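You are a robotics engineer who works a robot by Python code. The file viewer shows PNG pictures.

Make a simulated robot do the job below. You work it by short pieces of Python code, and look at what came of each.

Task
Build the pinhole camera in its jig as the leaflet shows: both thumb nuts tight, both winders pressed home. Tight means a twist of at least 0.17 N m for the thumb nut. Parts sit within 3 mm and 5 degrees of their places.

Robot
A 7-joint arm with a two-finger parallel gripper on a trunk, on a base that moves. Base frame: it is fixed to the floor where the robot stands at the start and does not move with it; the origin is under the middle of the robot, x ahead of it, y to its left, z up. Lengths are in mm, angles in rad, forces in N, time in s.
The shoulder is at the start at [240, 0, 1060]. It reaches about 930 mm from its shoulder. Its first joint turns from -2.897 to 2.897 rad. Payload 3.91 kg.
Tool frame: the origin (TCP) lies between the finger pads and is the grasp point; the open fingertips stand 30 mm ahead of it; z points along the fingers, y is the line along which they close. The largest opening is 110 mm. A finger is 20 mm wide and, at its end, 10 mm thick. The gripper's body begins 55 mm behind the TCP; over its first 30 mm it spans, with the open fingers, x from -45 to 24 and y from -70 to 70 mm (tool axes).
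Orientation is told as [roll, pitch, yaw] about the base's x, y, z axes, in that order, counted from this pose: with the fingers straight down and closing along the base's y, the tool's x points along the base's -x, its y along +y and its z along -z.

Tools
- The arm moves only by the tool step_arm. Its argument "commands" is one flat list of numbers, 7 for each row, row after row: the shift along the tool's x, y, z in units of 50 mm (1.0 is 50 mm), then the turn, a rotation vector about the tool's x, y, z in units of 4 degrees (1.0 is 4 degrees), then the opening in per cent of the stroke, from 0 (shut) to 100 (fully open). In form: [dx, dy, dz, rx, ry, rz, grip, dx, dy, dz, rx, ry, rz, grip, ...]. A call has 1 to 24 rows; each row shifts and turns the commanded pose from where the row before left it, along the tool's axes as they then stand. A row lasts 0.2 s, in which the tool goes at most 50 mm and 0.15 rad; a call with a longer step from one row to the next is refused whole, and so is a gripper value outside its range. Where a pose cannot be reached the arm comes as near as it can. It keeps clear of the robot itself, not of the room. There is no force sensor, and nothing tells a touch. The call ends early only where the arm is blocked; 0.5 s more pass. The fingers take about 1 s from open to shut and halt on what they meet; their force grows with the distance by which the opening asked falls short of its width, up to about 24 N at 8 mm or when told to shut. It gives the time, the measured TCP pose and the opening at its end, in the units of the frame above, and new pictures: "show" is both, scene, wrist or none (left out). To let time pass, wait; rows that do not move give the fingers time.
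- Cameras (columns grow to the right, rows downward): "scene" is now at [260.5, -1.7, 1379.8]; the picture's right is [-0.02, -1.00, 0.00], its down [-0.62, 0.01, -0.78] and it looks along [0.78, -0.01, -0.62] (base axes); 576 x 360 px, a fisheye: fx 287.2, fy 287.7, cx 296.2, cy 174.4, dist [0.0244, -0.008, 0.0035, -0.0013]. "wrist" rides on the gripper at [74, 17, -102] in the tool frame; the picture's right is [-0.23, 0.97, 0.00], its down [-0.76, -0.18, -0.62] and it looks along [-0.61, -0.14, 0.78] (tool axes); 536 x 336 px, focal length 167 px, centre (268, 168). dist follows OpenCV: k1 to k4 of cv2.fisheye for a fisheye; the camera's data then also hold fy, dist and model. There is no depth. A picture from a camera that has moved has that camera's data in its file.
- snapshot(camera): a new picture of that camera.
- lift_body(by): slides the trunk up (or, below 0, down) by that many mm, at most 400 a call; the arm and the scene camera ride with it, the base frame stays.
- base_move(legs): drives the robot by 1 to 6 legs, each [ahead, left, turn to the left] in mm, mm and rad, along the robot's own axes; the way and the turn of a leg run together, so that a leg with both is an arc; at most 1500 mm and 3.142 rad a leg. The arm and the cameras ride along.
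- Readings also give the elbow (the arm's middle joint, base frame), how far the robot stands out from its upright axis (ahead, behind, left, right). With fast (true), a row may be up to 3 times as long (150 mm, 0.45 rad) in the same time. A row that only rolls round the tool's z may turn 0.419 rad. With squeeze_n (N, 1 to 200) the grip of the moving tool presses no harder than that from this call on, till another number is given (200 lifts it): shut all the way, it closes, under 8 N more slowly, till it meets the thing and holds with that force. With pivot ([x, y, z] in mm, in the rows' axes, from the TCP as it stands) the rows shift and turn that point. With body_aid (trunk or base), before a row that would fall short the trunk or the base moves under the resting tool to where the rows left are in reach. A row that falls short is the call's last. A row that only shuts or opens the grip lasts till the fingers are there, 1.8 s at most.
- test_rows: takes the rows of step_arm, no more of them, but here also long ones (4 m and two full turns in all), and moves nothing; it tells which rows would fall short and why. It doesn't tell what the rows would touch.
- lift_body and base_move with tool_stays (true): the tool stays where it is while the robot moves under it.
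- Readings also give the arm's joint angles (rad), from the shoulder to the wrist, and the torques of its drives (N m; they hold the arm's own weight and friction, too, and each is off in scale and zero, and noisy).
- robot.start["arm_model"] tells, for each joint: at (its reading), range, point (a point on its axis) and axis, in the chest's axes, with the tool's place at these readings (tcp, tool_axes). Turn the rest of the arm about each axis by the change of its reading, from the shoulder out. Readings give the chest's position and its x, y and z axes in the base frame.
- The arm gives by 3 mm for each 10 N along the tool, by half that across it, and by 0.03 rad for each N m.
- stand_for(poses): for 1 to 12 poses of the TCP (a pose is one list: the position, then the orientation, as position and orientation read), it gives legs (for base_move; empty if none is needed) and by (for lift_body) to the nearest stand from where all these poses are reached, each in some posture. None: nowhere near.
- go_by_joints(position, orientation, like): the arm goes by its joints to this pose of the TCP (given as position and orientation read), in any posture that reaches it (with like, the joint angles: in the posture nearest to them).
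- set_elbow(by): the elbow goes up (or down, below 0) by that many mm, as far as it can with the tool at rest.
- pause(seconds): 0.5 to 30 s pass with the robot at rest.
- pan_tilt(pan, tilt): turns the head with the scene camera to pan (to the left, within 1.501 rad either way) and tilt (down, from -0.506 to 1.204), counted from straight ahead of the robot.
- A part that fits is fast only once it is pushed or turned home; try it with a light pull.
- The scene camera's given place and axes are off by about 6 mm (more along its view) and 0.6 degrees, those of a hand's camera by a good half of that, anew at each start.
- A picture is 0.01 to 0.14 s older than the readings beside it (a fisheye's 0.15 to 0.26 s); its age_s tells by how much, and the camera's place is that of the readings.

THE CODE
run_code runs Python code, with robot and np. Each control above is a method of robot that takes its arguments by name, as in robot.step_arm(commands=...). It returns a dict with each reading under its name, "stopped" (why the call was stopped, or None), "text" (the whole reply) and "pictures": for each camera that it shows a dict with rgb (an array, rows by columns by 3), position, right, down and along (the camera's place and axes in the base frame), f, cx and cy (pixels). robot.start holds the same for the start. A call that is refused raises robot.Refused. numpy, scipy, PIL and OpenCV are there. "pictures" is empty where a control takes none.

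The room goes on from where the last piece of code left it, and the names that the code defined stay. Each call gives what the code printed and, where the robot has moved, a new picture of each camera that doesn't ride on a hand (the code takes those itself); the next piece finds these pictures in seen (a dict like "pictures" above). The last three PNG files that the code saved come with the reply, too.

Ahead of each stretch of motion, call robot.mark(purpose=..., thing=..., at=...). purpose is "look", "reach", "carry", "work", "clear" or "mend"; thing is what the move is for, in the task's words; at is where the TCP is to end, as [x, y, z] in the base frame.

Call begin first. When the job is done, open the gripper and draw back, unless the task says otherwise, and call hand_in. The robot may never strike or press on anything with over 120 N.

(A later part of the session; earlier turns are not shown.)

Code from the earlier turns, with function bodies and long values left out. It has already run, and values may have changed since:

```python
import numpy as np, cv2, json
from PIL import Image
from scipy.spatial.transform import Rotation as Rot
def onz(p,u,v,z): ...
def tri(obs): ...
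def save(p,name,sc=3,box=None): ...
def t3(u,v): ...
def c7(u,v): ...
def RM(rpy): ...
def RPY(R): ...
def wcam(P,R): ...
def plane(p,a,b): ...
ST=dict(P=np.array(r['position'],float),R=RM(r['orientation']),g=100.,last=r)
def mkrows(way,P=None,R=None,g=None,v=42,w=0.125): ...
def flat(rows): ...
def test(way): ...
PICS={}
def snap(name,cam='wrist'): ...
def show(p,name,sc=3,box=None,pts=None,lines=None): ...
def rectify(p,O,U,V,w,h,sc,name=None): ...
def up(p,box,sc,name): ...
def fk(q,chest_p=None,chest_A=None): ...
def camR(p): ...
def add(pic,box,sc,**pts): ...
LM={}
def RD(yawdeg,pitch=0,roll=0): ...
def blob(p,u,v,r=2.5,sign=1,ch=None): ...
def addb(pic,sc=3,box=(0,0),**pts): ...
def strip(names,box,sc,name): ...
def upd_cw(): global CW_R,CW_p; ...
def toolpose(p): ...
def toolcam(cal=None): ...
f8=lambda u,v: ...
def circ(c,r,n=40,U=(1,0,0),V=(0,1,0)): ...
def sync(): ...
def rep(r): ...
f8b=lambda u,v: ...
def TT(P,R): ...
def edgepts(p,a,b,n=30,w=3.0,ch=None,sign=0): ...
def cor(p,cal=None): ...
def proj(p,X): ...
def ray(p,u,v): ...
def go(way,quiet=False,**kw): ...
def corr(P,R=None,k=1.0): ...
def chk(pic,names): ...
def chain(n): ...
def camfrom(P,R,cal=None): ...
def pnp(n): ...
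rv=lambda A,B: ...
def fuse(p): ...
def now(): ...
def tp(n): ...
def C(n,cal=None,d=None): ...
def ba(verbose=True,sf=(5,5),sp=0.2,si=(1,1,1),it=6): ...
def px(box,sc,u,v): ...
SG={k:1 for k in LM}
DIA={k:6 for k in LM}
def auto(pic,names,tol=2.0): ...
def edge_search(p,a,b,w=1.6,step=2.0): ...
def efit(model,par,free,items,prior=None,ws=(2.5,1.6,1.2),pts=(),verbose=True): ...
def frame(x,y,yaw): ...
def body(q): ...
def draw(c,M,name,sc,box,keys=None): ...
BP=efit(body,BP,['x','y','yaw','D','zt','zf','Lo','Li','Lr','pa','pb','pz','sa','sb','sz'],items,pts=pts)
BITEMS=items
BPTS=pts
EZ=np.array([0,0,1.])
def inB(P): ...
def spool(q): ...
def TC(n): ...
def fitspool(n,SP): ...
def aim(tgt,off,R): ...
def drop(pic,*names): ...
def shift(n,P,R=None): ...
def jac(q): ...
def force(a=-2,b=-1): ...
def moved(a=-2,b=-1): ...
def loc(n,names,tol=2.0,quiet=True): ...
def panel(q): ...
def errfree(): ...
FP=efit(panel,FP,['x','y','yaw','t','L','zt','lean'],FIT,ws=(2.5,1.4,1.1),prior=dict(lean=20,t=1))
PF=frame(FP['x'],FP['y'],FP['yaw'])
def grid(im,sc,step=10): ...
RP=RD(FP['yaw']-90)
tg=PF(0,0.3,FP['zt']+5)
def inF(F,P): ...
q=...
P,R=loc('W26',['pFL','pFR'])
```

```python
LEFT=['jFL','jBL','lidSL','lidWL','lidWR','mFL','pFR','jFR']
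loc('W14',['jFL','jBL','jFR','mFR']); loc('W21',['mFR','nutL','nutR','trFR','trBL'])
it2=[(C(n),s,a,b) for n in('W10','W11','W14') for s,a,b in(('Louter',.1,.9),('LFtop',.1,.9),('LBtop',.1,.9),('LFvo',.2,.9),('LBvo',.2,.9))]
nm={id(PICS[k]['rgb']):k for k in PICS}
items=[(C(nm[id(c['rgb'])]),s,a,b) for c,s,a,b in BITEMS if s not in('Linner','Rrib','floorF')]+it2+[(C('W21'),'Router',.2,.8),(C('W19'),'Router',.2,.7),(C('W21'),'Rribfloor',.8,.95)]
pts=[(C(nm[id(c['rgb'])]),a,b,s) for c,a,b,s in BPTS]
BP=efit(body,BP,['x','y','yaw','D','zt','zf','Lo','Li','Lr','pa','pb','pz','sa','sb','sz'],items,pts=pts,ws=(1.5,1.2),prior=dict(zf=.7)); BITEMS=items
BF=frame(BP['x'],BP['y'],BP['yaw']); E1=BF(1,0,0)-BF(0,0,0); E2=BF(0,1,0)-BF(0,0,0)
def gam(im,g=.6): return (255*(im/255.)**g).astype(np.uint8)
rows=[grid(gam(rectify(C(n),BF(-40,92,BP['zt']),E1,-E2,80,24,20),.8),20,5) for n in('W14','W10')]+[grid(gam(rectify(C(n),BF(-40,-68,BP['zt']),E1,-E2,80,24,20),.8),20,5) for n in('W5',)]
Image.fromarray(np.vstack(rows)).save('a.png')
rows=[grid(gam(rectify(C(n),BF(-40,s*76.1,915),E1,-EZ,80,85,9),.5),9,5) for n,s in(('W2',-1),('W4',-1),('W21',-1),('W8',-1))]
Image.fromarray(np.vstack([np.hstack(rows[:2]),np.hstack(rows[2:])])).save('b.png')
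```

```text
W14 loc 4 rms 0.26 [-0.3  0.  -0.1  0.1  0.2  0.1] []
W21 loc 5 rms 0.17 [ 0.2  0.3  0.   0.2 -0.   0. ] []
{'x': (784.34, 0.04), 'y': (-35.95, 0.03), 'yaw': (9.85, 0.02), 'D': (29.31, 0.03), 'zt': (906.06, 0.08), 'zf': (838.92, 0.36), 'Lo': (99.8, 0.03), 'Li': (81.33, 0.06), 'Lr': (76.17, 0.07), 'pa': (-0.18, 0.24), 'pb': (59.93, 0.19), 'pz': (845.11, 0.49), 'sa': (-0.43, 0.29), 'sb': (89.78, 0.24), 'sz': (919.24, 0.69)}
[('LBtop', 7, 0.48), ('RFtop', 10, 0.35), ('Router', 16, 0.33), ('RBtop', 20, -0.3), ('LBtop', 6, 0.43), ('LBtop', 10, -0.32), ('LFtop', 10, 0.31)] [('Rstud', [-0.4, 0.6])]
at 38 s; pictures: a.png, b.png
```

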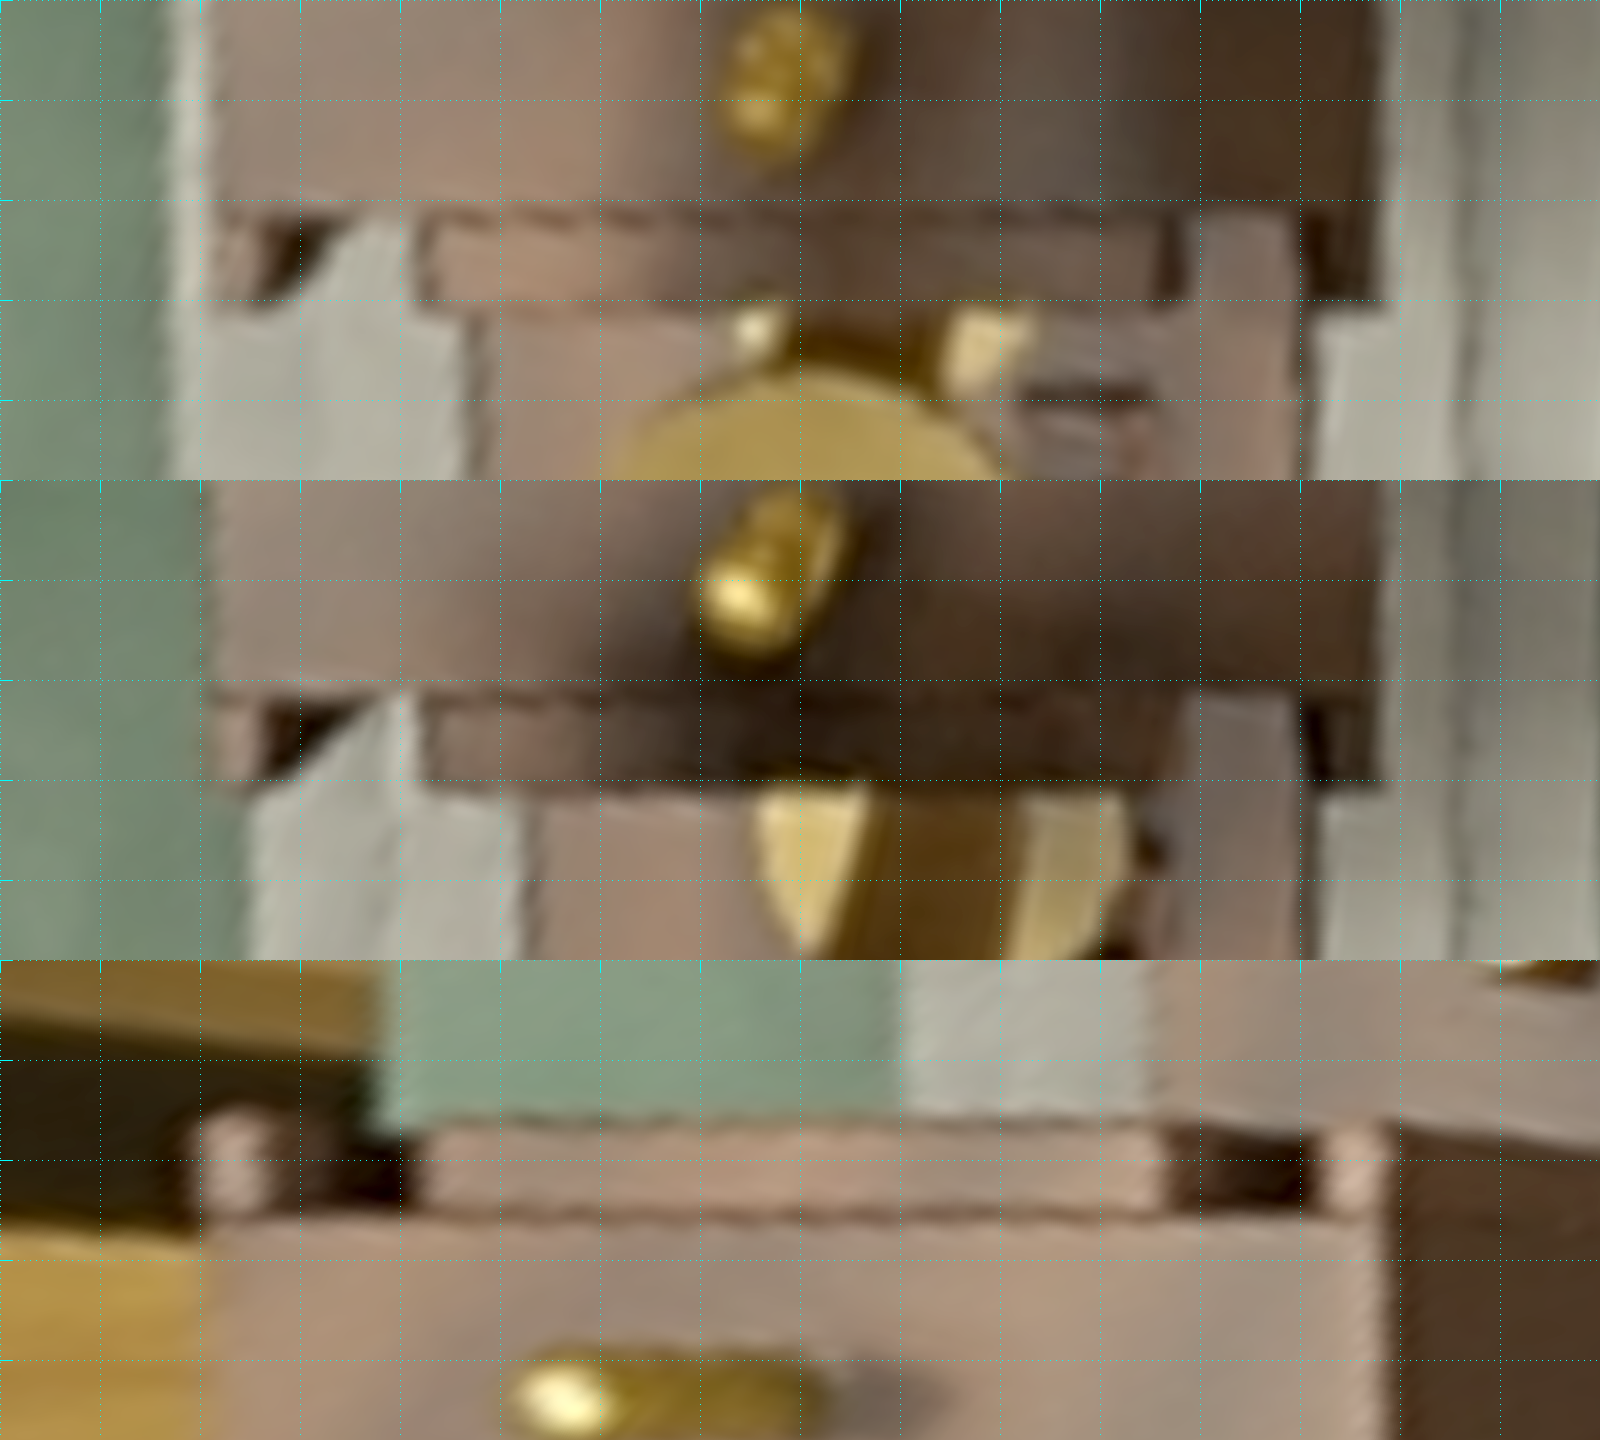

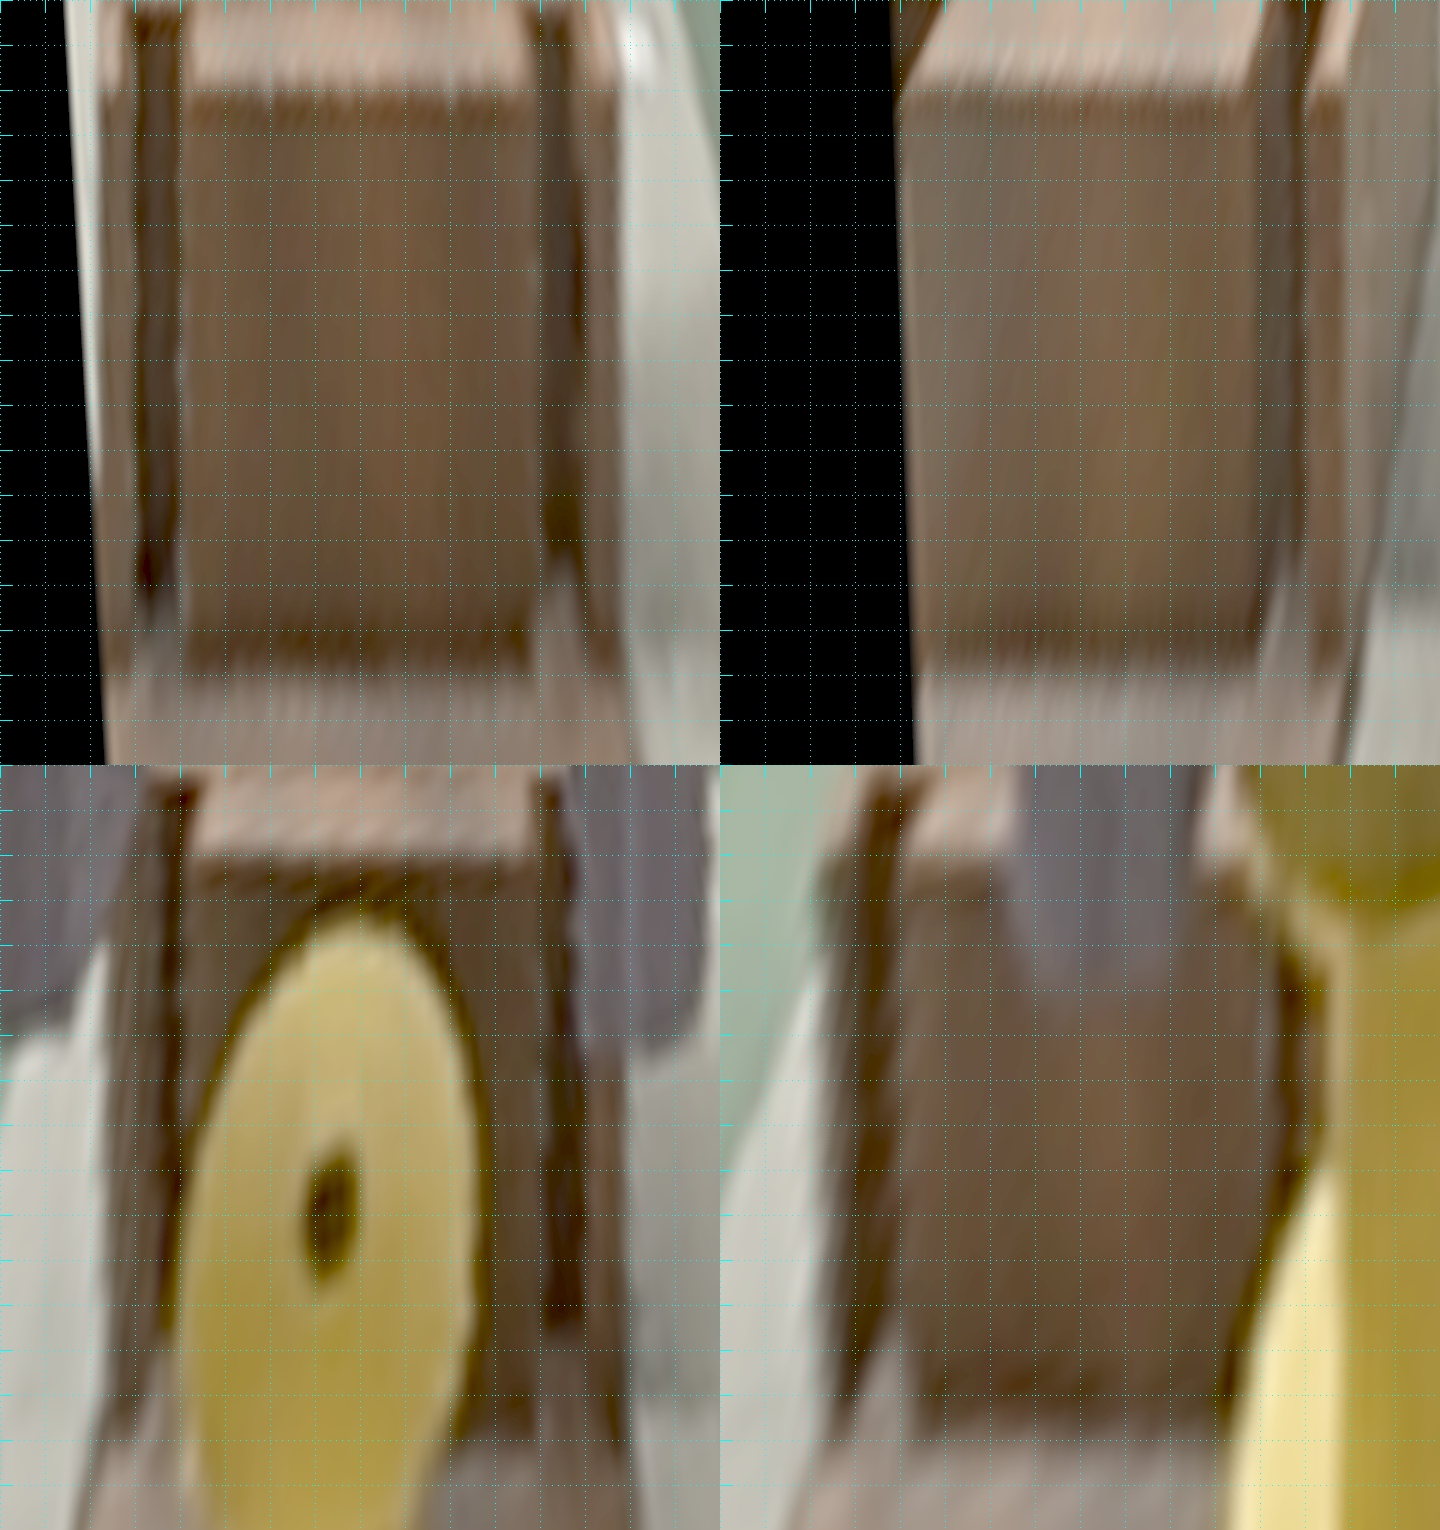

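```python
RS=RD(BP['yaw']-90)
robot.mark(purpose='carry',thing='front panel',at=[762,-40,912])
Pc=ST['P'].copy(); h=BF(-22.5,0,990)
go([dict(P=Pc+[0,0,18],v=18),dict(P=Pc+[0,0,60]),dict(P=[850,160,1005],R=RS),dict(P=h+[5,12,15]),dict(P=h+[0.5,0.5,4],n=1),dict(P=h+[0.5,0.5,0],n=1)]); snap('W27'); snap('S27','scene')
show(PICS['W27'],'a.png',7,(170,0,400,200)); show(PICS['S27'],'b.png',8,(245,210,385,320))
```

```text
t 40.8 pos [760.8 -39.4 990.4] err [-1.9 -0.1  0.4] rot err [-2.8 -1.   4.6] gap 4.4 
   q [1.374, 1.759, -1.19, 2.381, -1.166, 1.689, -0.675] tau [-1.02, 11.67, 6.82, -2.99, -0.19, -0.07, 0.07]
at 41 s; pictures: scene, a.png, b.png
```

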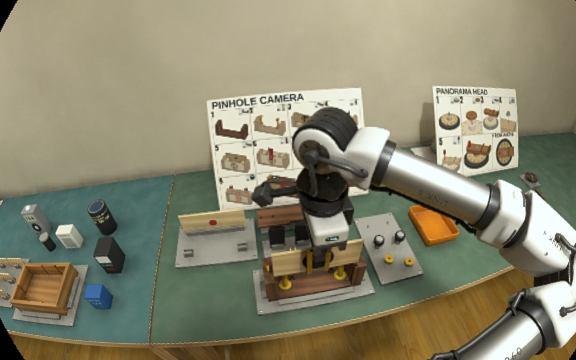

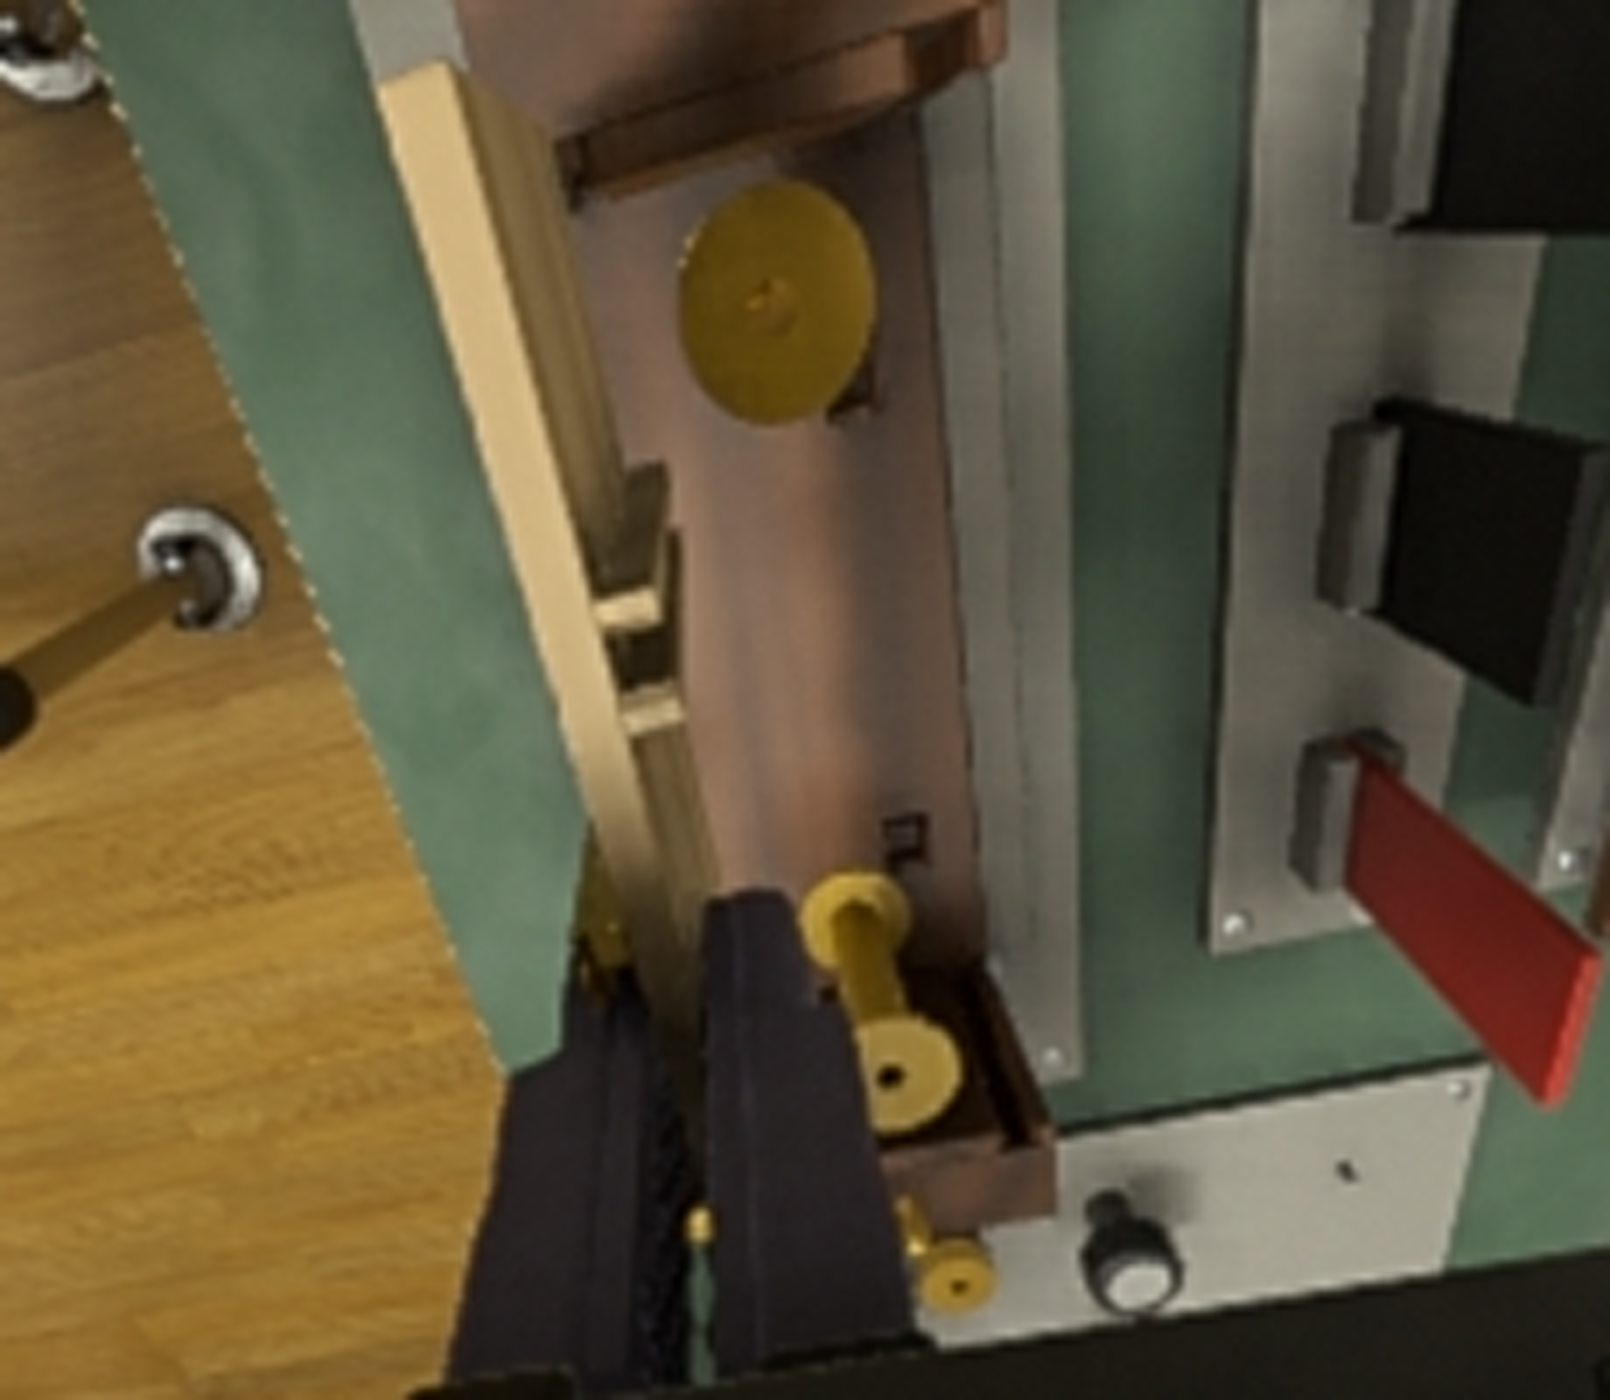

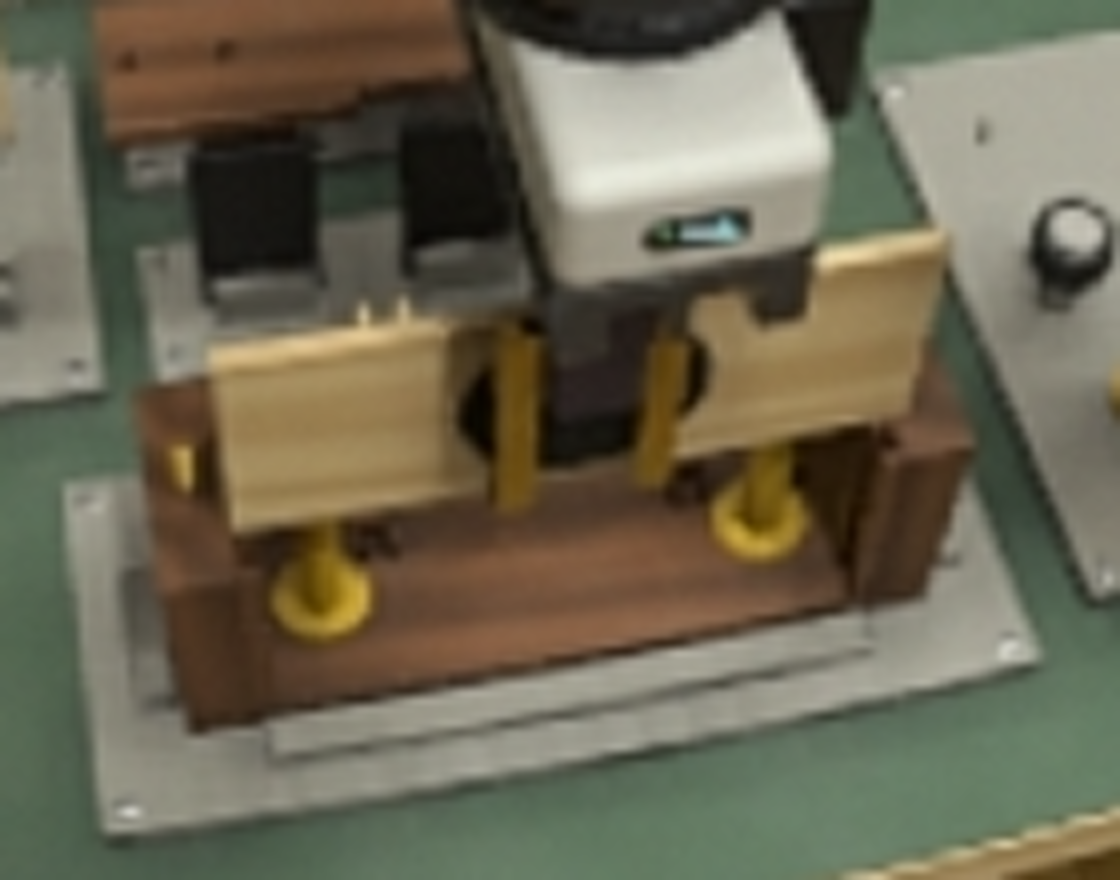

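```python
def hpanel(q):
    """plate held in the tool: x along its length, y its thickness, z down"""
    Rr=Rot.from_rotvec(np.array([q['rx'],q['ry'],q['rz']])/1000).as_matrix();o=np.array([q['x'],q['y'],q['z']]);G=lambda x,y,z:o+Rr@np.array([x,y,z]);t=q['t']/2;L=q['L']/2;H=q['H'];M={}
    for m,s in(('F',-1),('B',1)):
        M['top'+m]=(G(L,s*t,0),G(-L,s*t,0));M['bot'+m]=(G(L,s*t,H),G(-L,s*t,H));M['vL'+m]=(G(L,s*t,H),G(L,s*t,0));M['vR'+m]=(G(-L,s*t,H),G(-L,s*t,0))
    M['endL']=(G(L,-t,0),G(L,t,0));M['endR']=(G(-L,-t,0),G(-L,t,0));M['footL']=G(L,0,H);M['footR']=G(-L,0,H);M['foot']=G(0,0,H);M['top']=G(0,0,0)
    return M
def xf(M,P,R): return {k:(tuple(P+R@a for a in v) if isinstance(v,tuple) else P+R@v) for k,v in M.items()}
def incam(c,P,R):
    """camera c expressed in the frame P,R"""
    d=dict(c);d.update(position=R.T@(c['position']-P),right=R.T@c['right'],down=R.T@c['down'],along=R.T@c['along']);return d
def locb(n,edges,marks=(),M=None,verbose=True):
    p=PICS[n];tp(n);p['d']=np.zeros(6);M=dict(M or body(BP));c=C(n);pts=[]
    for k in marks:
        q=proj(c,LM[k])
        if not(4<q[0]<531 and 4<q[1]<230): continue
        r=max(1.8,np.linalg.norm(proj(c,circ(LM[k],DIA.get(k,6)/2,12))-q,axis=1).max()+0.6);o=np.array(blob(p,*q,r,SG.get(k,1)))
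        if np.hypot(*(o-q))<2: M[k]=LM[k];pts.append((k,o))
    tc=TC(n);keys=['x','y','z','a','b','c'];M={k:M[k] for k in {e[0] for e in edges}|{k for k,o in pts}}
    def mod(q):
        P=p['P0']+[q['x'],q['y'],q['z']];R=Rot.from_rotvec(np.array([q['a'],q['b'],q['c']])/1000).as_matrix()@p['R0'];return xf(M,-R.T@P,R.T)
    q=efit(mod,dict.fromkeys(keys,0.),keys,[(tc,*e) for e in edges],prior=dict(x=.6,y=.6,z=.6,a=1.2,b=1.2,c=1.2),pts=[(tc,k,o,.35) for k,o in pts],ws=(1.8,1.2),verbose=verbose)
    p['d']=np.array([q[k] for k in keys]);return tp(n)
HP=dict(x=-0.2,y=0,z=4.7,rx=0,ry=0,rz=0,t=4.9,L=161.5,H=68)
P,R=tp('W26'); HP['ry']=float((R.T@-rv(R,RP))[1]); print('ry at grasp',HP['ry'])
P,R=locb('W27',[('floorB',.1,.9),('RBtop',.1,.9),('Router',.75,.95),('RBvi',.3,.9),('Linner',.3,.8)],['jBR','mFR','nutL','wiL'])
tc=TC('W27');sc_=incam(C('S27'),P,R)
HE=[('topF',.02,.33),('topB',.02,.2),('topB',.3,.33),('endL',.15,.85),('vLB',.1,.9),('botB',.02,.2),('botB',.33,.5)]
HP=efit(hpanel,HP,['x','y','z','rx','ry','rz','H'],[(tc,*e) for e in HE]+[(sc_,'botF',.03,.33),(sc_,'botF',.68,.97),(sc_,'vLF',.1,.9),(sc_,'vRF',.1,.9)],prior=dict(x=.5,y=1,z=.5,rx=8,ry=4,rz=8,H=2),ws=(1.8,1.2))
Mh=xf(hpanel(HP),P,R); print({k:inB(Mh[k]) for k in('footL','footR','top')},rv(R,RS))
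M=body(BP);M={k:v for k,v in M.items() if any(s in k for s in('inner','outer','top','floorB','Bvi'))};M.update({'h'+k:v for k,v in Mh.items()})
draw(C('W27'),M,'a.png',12,(210,0,330,100)); draw(C('S27'),M,'b.png',12,(255,235,375,310))
```

```text
ry at grasp 4.866890199848962
{'x': (-0.84, 0.24), 'y': (-0.02, 0.19), 'z': (0.1, 0.3), 'a': (-0.19, 1.15), 'b': (0.74, 1.43), 'c': (2.08, 1.72)}
[] [('jBR', [0.4, 0.5]), ('mFR', [0.6, 0.1])]
{'x': (-0.19, 0.09), 'y': (-0.03, 0.14), 'z': (4.42, 0.56), 'rx': (-7.27, 2.28), 'ry': (6.64, 2.98), 'rz': (-1.41, 1.84), 'H': (60.98, 0.7)}
[('vRF', 8, -0.48)] []
{'footL': array([-24.9,  81.6, 925.4]), 'footR': array([-23.6, -79.9, 924.9]), 'top': array([-24.6,   0.6, 986.1])} [-3.  -0.3  6.7]
at 41 s; pictures: a.png, b.png
```

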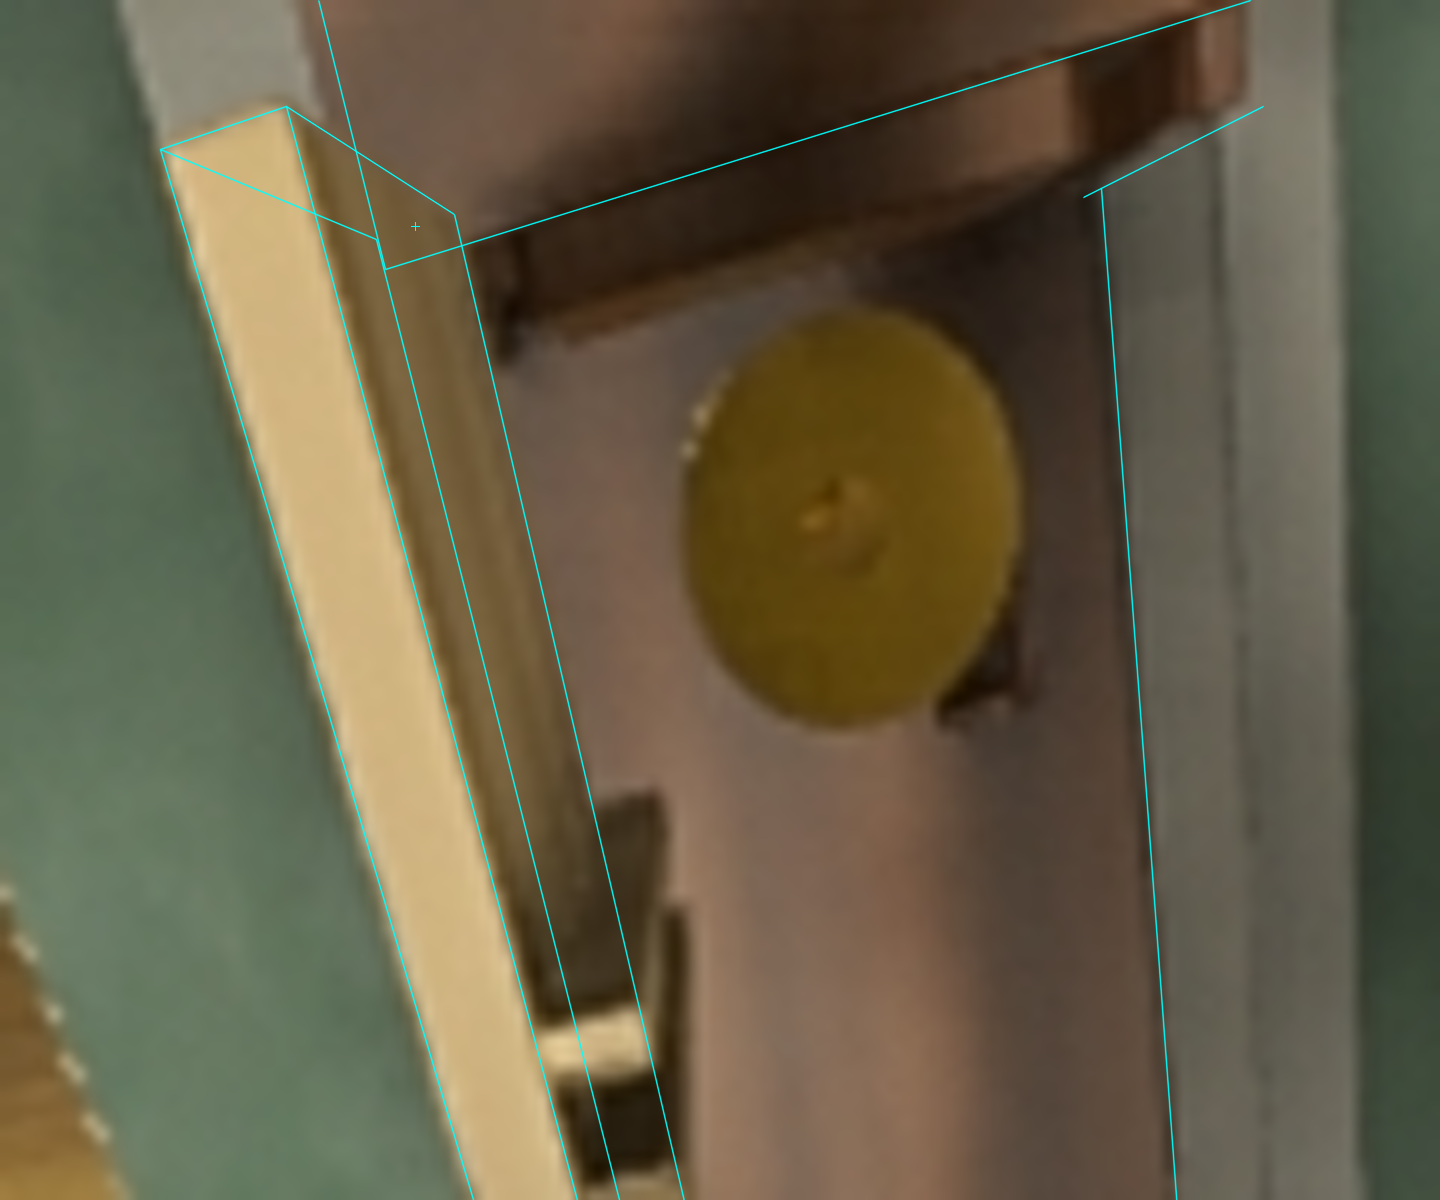

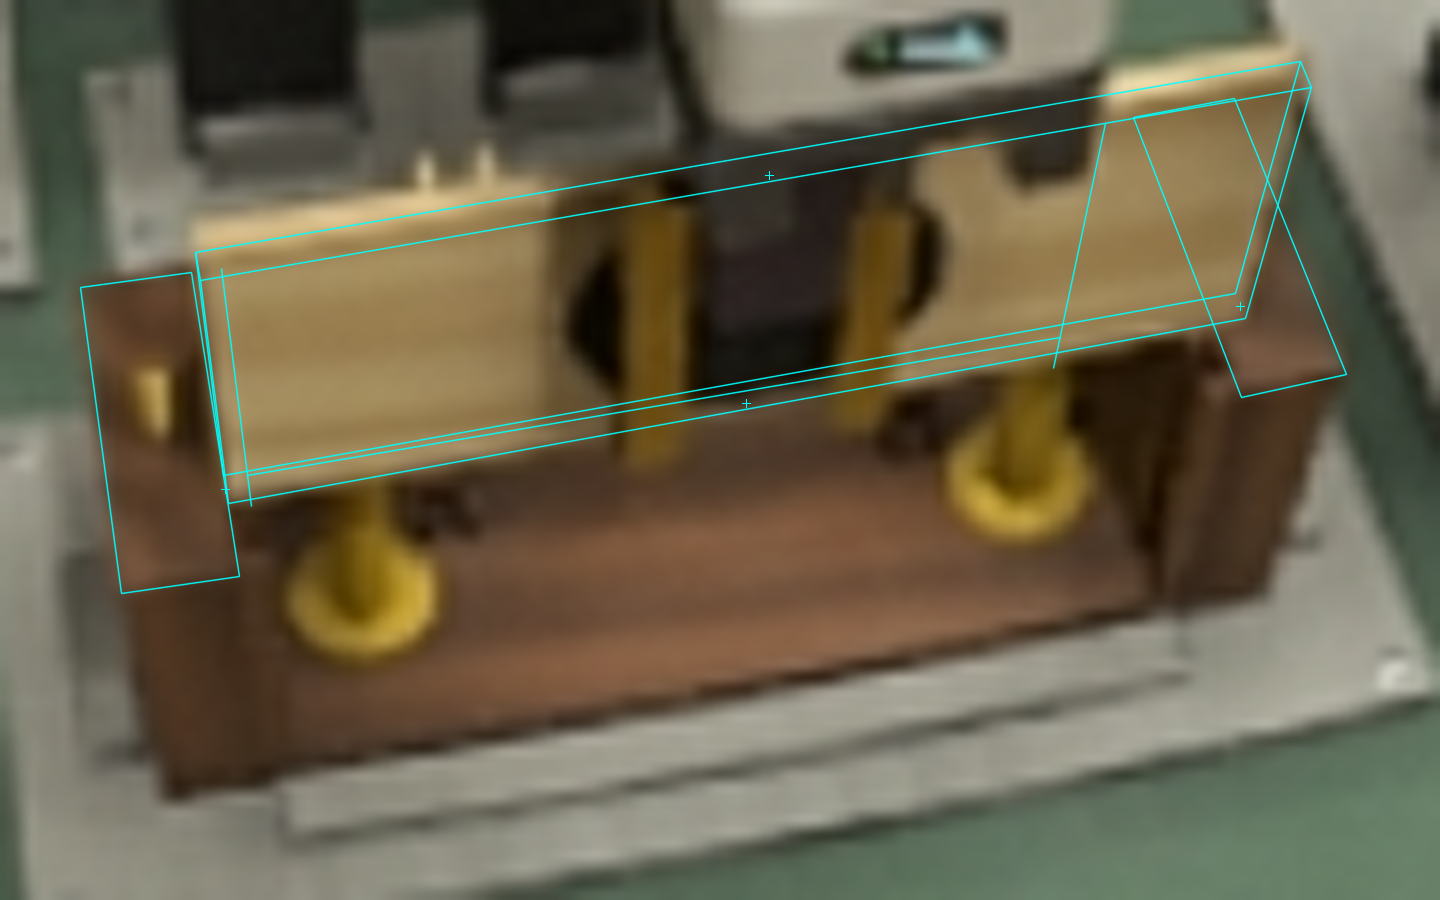

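```python
HP.update(H=67.5,rx=0,ry=4.9,z=4.7)
HP=efit(hpanel,HP,['x','y','z','rx','ry','rz'],[(tc,*e) for e in HE],prior=dict(x=.5,y=1,z=.5,rx=8,ry=3,rz=8),ws=(1.8,1.2))
def body2():
    M=body(BP)
    for n,s in(('L',1),('R',-1)):
        for m,k in(('F',-1),('B',1)): M[n+m+'side']=(BF(k*BP['D'],s*BP['Lr'],BP['zt']-.7),BF(k*BP['D'],s*BP['Lo'],BP['zt']))
        P=circ(BF(0,s*60,903.3),12.5,24,E1,E2)
        for i in range(24): M[n+'sp%d'%i]=(P[i],P[i+1])
    return M
P,R=locb('W27',[('RBtop',.1,.9),('Router',.75,.95),('RBvi',.3,.9),('LBside',.05,.35),('LFtop',.55,.8),('Lribfloor',.1,.5)]+[('Lsp%d'%i,0,1) for i in range(0,24,2)],['jBR','mFR','nutL','wiL'],M=body2())
Mh=xf(hpanel(HP),P,R); print({k:inB(Mh[k]) for k in('footL','footR','top')},rv(R,RS))
M=body2();M={k:v for k,v in M.items() if any(s in k for s in('inner','outer','side','floorB','Bvi','sp','ribfloor'))};M.update({'h'+k:v for k,v in Mh.items()})
draw(C('W27'),M,'a.png',12,(210,0,330,100)); draw(C('W27'),M,'b.png',12,(260,110,380,200))
Image.fromarray(grid(gam(rectify(C('W27'),BF(-40,92,BP['zt']),E1,-E2,80,50,20),.6),20,5)).save('c.png')
```

```text
{'x': (-0.14, 0.09), 'y': (-0.17, 0.14), 'z': (4.62, 0.49), 'rx': (-0.82, 1.73), 'ry': (6.46, 2.54), 'rz': (0.57, 1.97)}
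[] []
{'x': (-0.29, 0.13), 'y': (0.11, 0.13), 'z': (-0.15, 0.26), 'a': (-0.69, 1.15), 'b': (-0.12, 1.16), 'c': (-1.58, 0.93)}
[('LFtop', 2, -0.77), ('Lsp8', 2, -0.33)] [('wiL', [-0.4, -0.5])]
{'footL': array([-24.3,  81.6, 918.4]), 'footR': array([-23.9, -79.9, 917.9]), 'top': array([-24.2,   0.7, 985.7])} [-3.5 -1.1  3. ]
at 41 s; pictures: a.png, b.png, c.png
```

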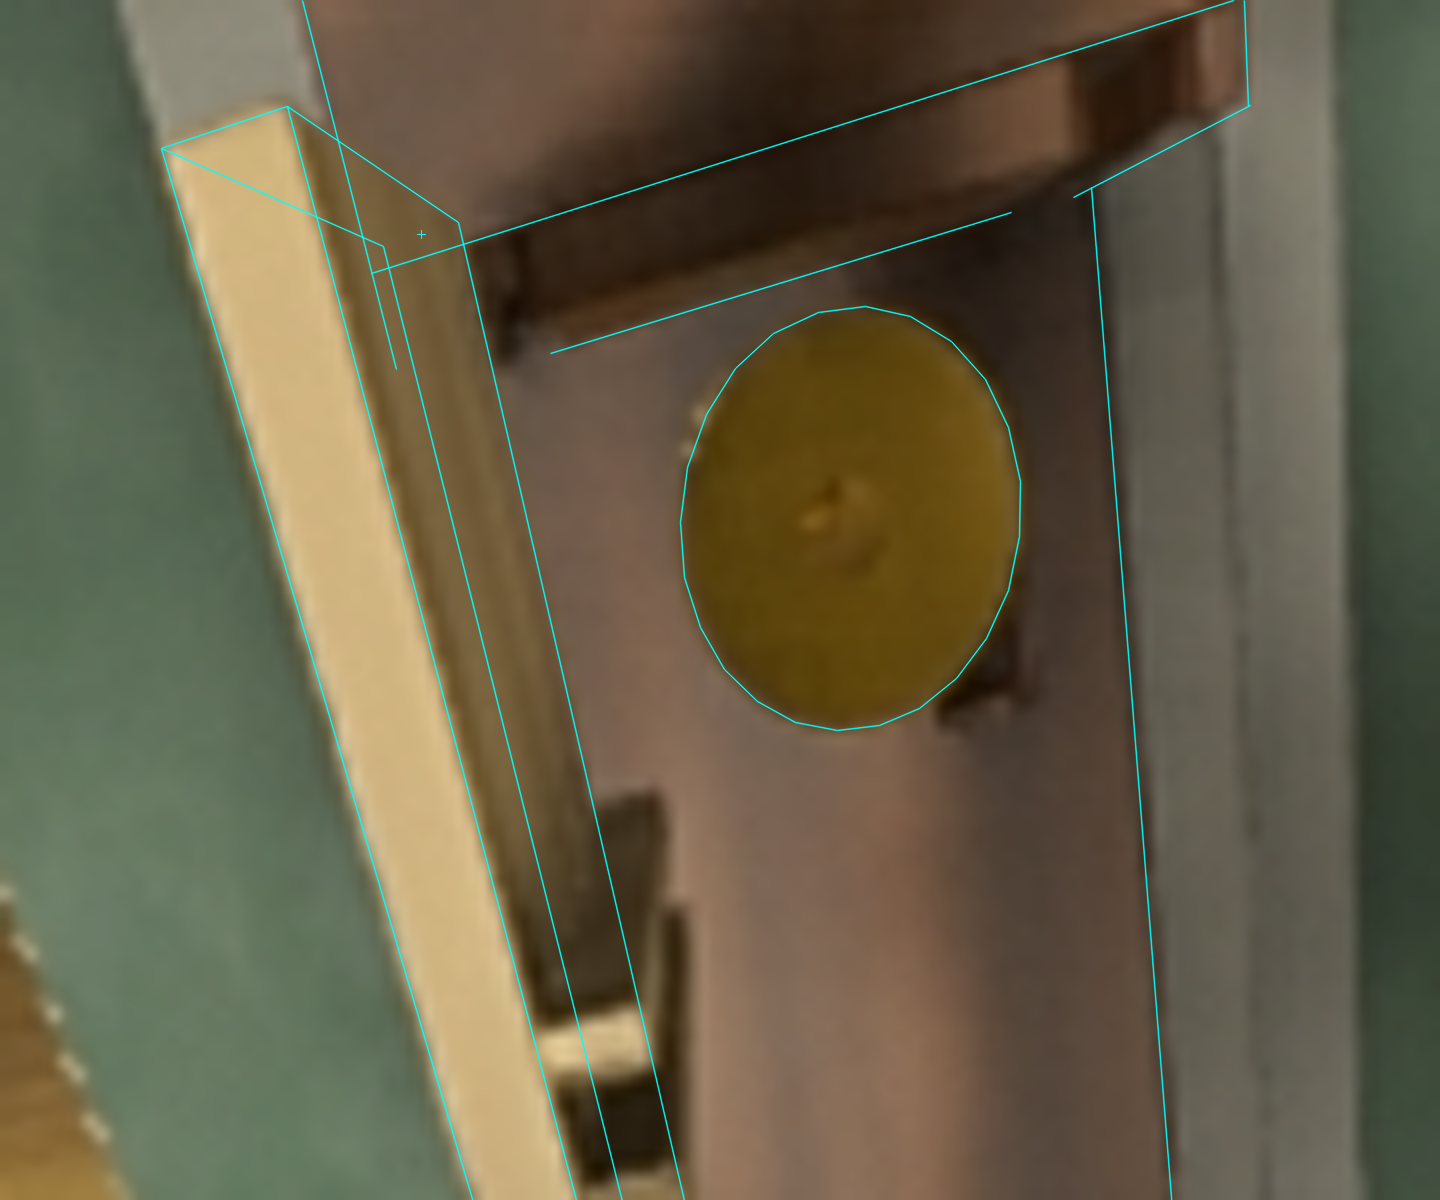

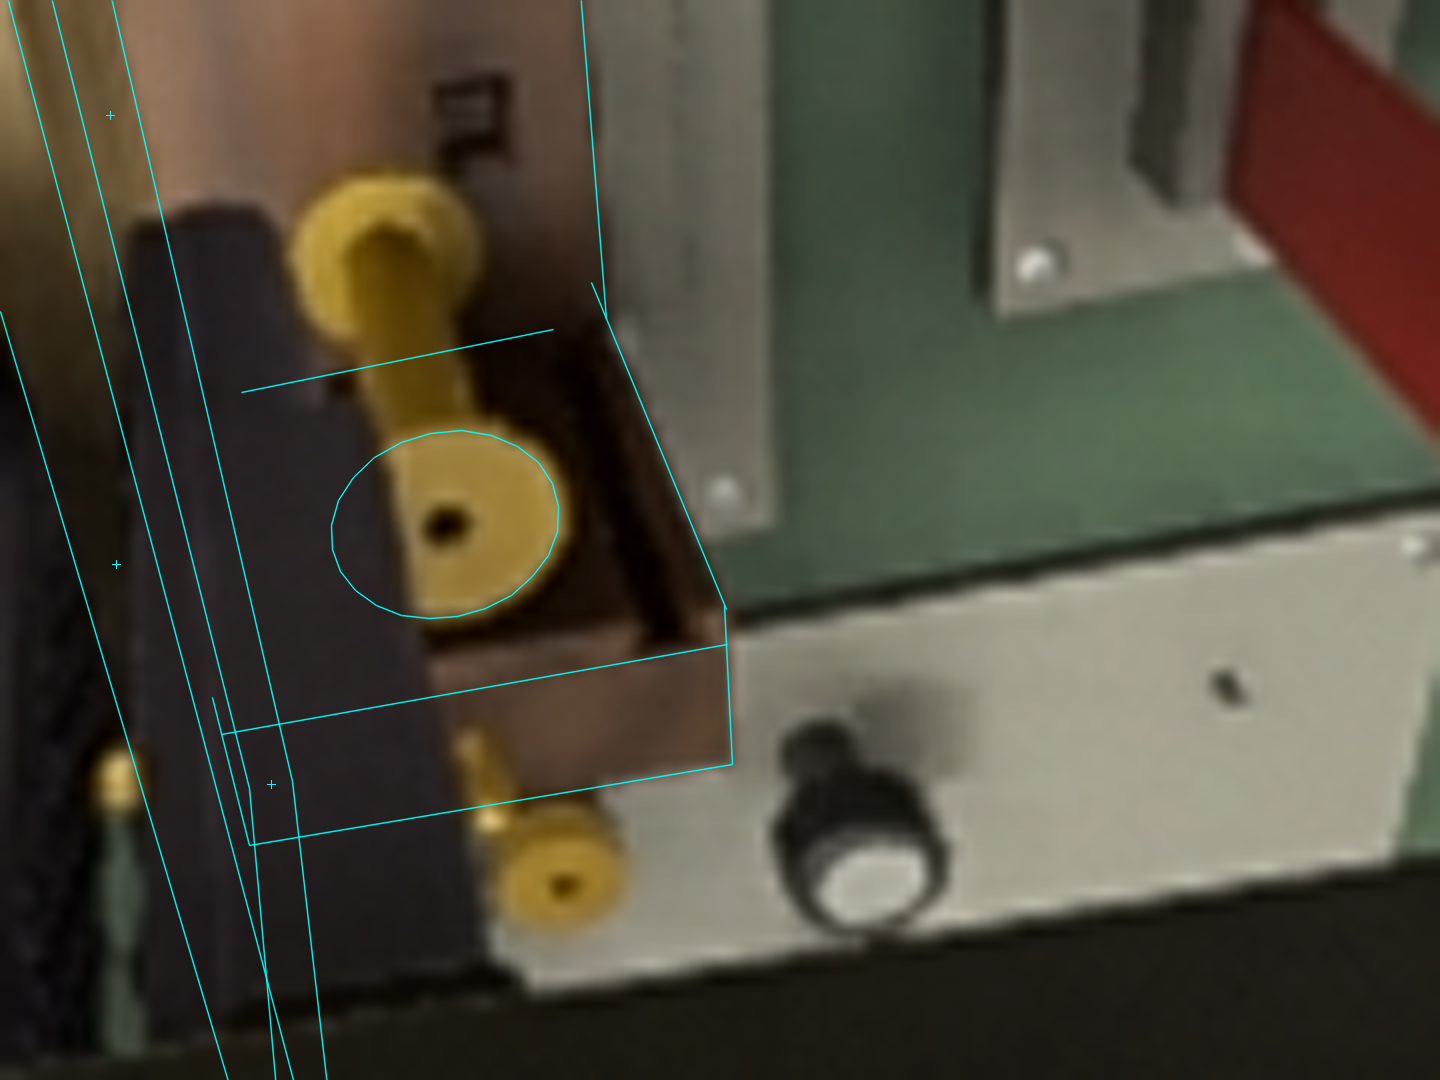

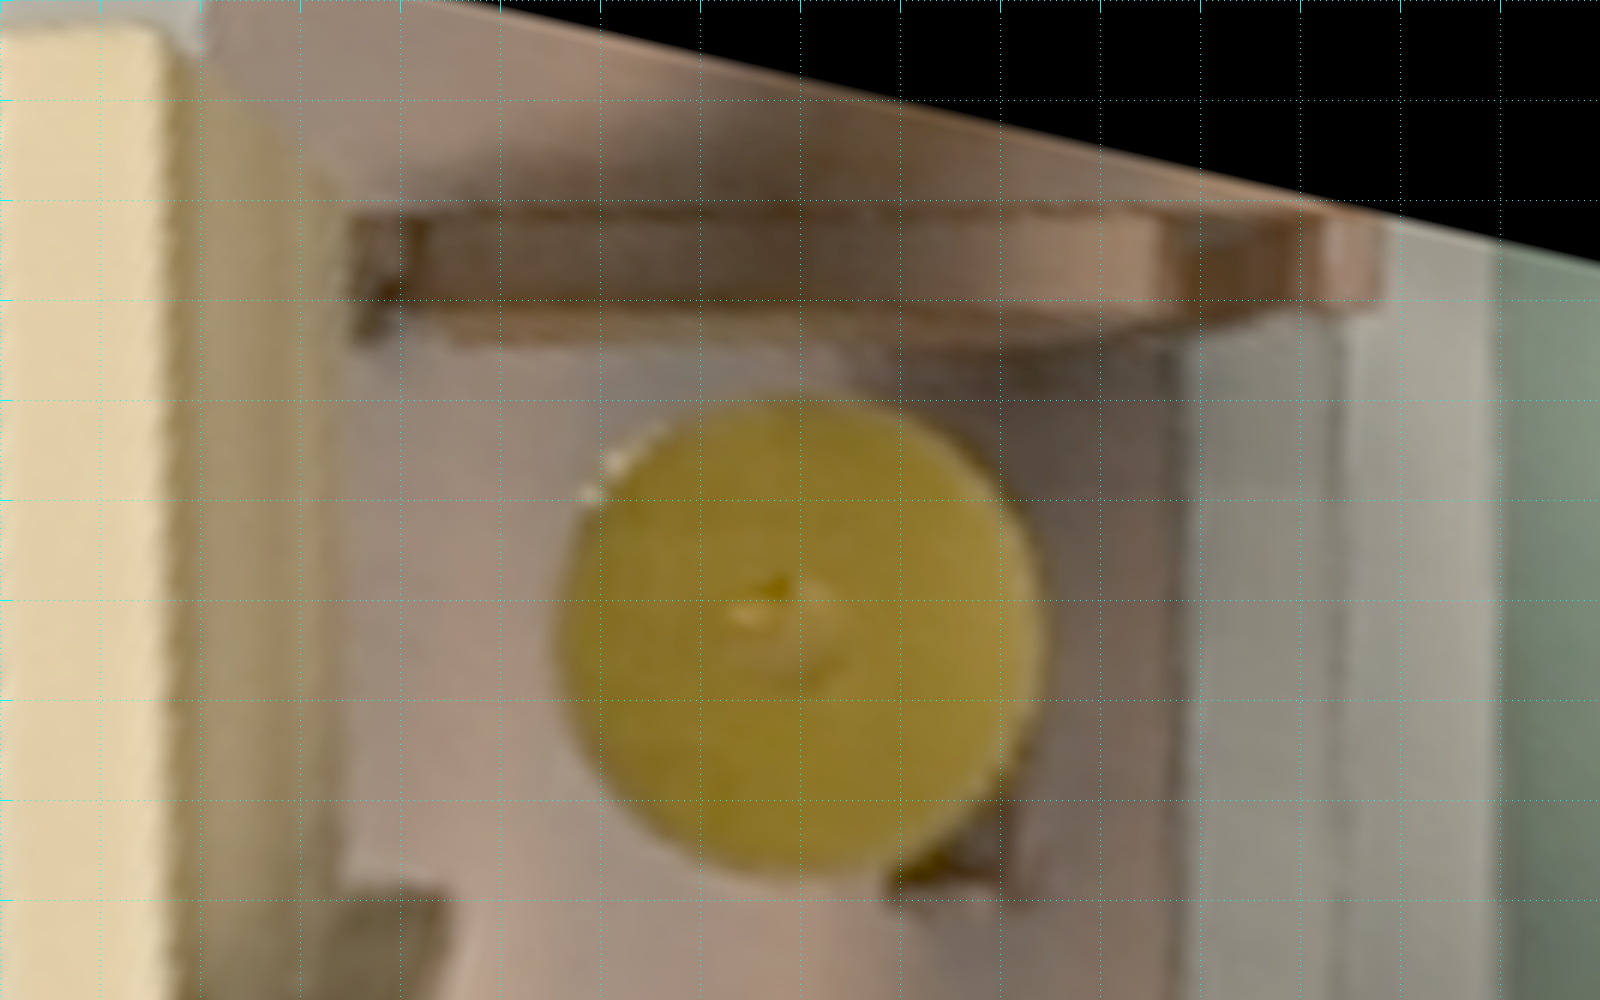

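```python
def hrot(q): return Rot.from_rotvec(np.array([q['rx'],q['ry'],q['rz']])/1000).as_matrix()
RT=RS@hrot(HP).T; FOOT=hpanel(HP)['foot']
go([dict(shift('W27',aim(BF(-22.5,0,909.5),FOOT,RT),RT),n=2)]); snap('W28')
EL=[('RBtop',.1,.9),('RBvi',.3,.9),('LBside',.05,.3),('Lribfloor',.15,.6)]+[('Lsp%d'%i,0,1) for i in range(0,24,2)]
P,R=locb('W28',EL,['jBR','mFR','nutL','wiL'],M=body2())
Mh=xf(hpanel(HP),P,R); print({k:inB(Mh[k]) for k in('footL','footR','top')},rv(R,RT))
Image.fromarray(grid(gam(rectify(C('W28'),BF(-40,92,BP['zt']),E1,-E2,80,30,20),.6),20,5)).save('c.png')
```

```text
t 41.5 pos [764.3 -41.  981.1] err [-0.1 -1.3 -0.3] rot err [ 0.2 -0.6  6.3] gap 4.4 
   q [1.372, 1.747, -1.218, 2.382, -1.194, 1.681, -0.679] tau [0.03, 11.45, 6.95, -2.57, -0.18, -0.1, 0.03]
{'x': (-0.4, 0.12), 'y': (0.77, 0.13), 'z': (0.3, 0.35), 'a': (-0.81, 1.21), 'b': (-0.18, 1.16), 'c': (-1.61, 0.91)}
[] []
{'footL': array([-21.1,  80.1, 909.5]), 'footR': array([-20.9, -81.4, 909. ]), 'top': array([-21. ,  -0.8, 976.7])} [2.9 0.4 1.7]
at 42 s; pictures: scene, c.png
```

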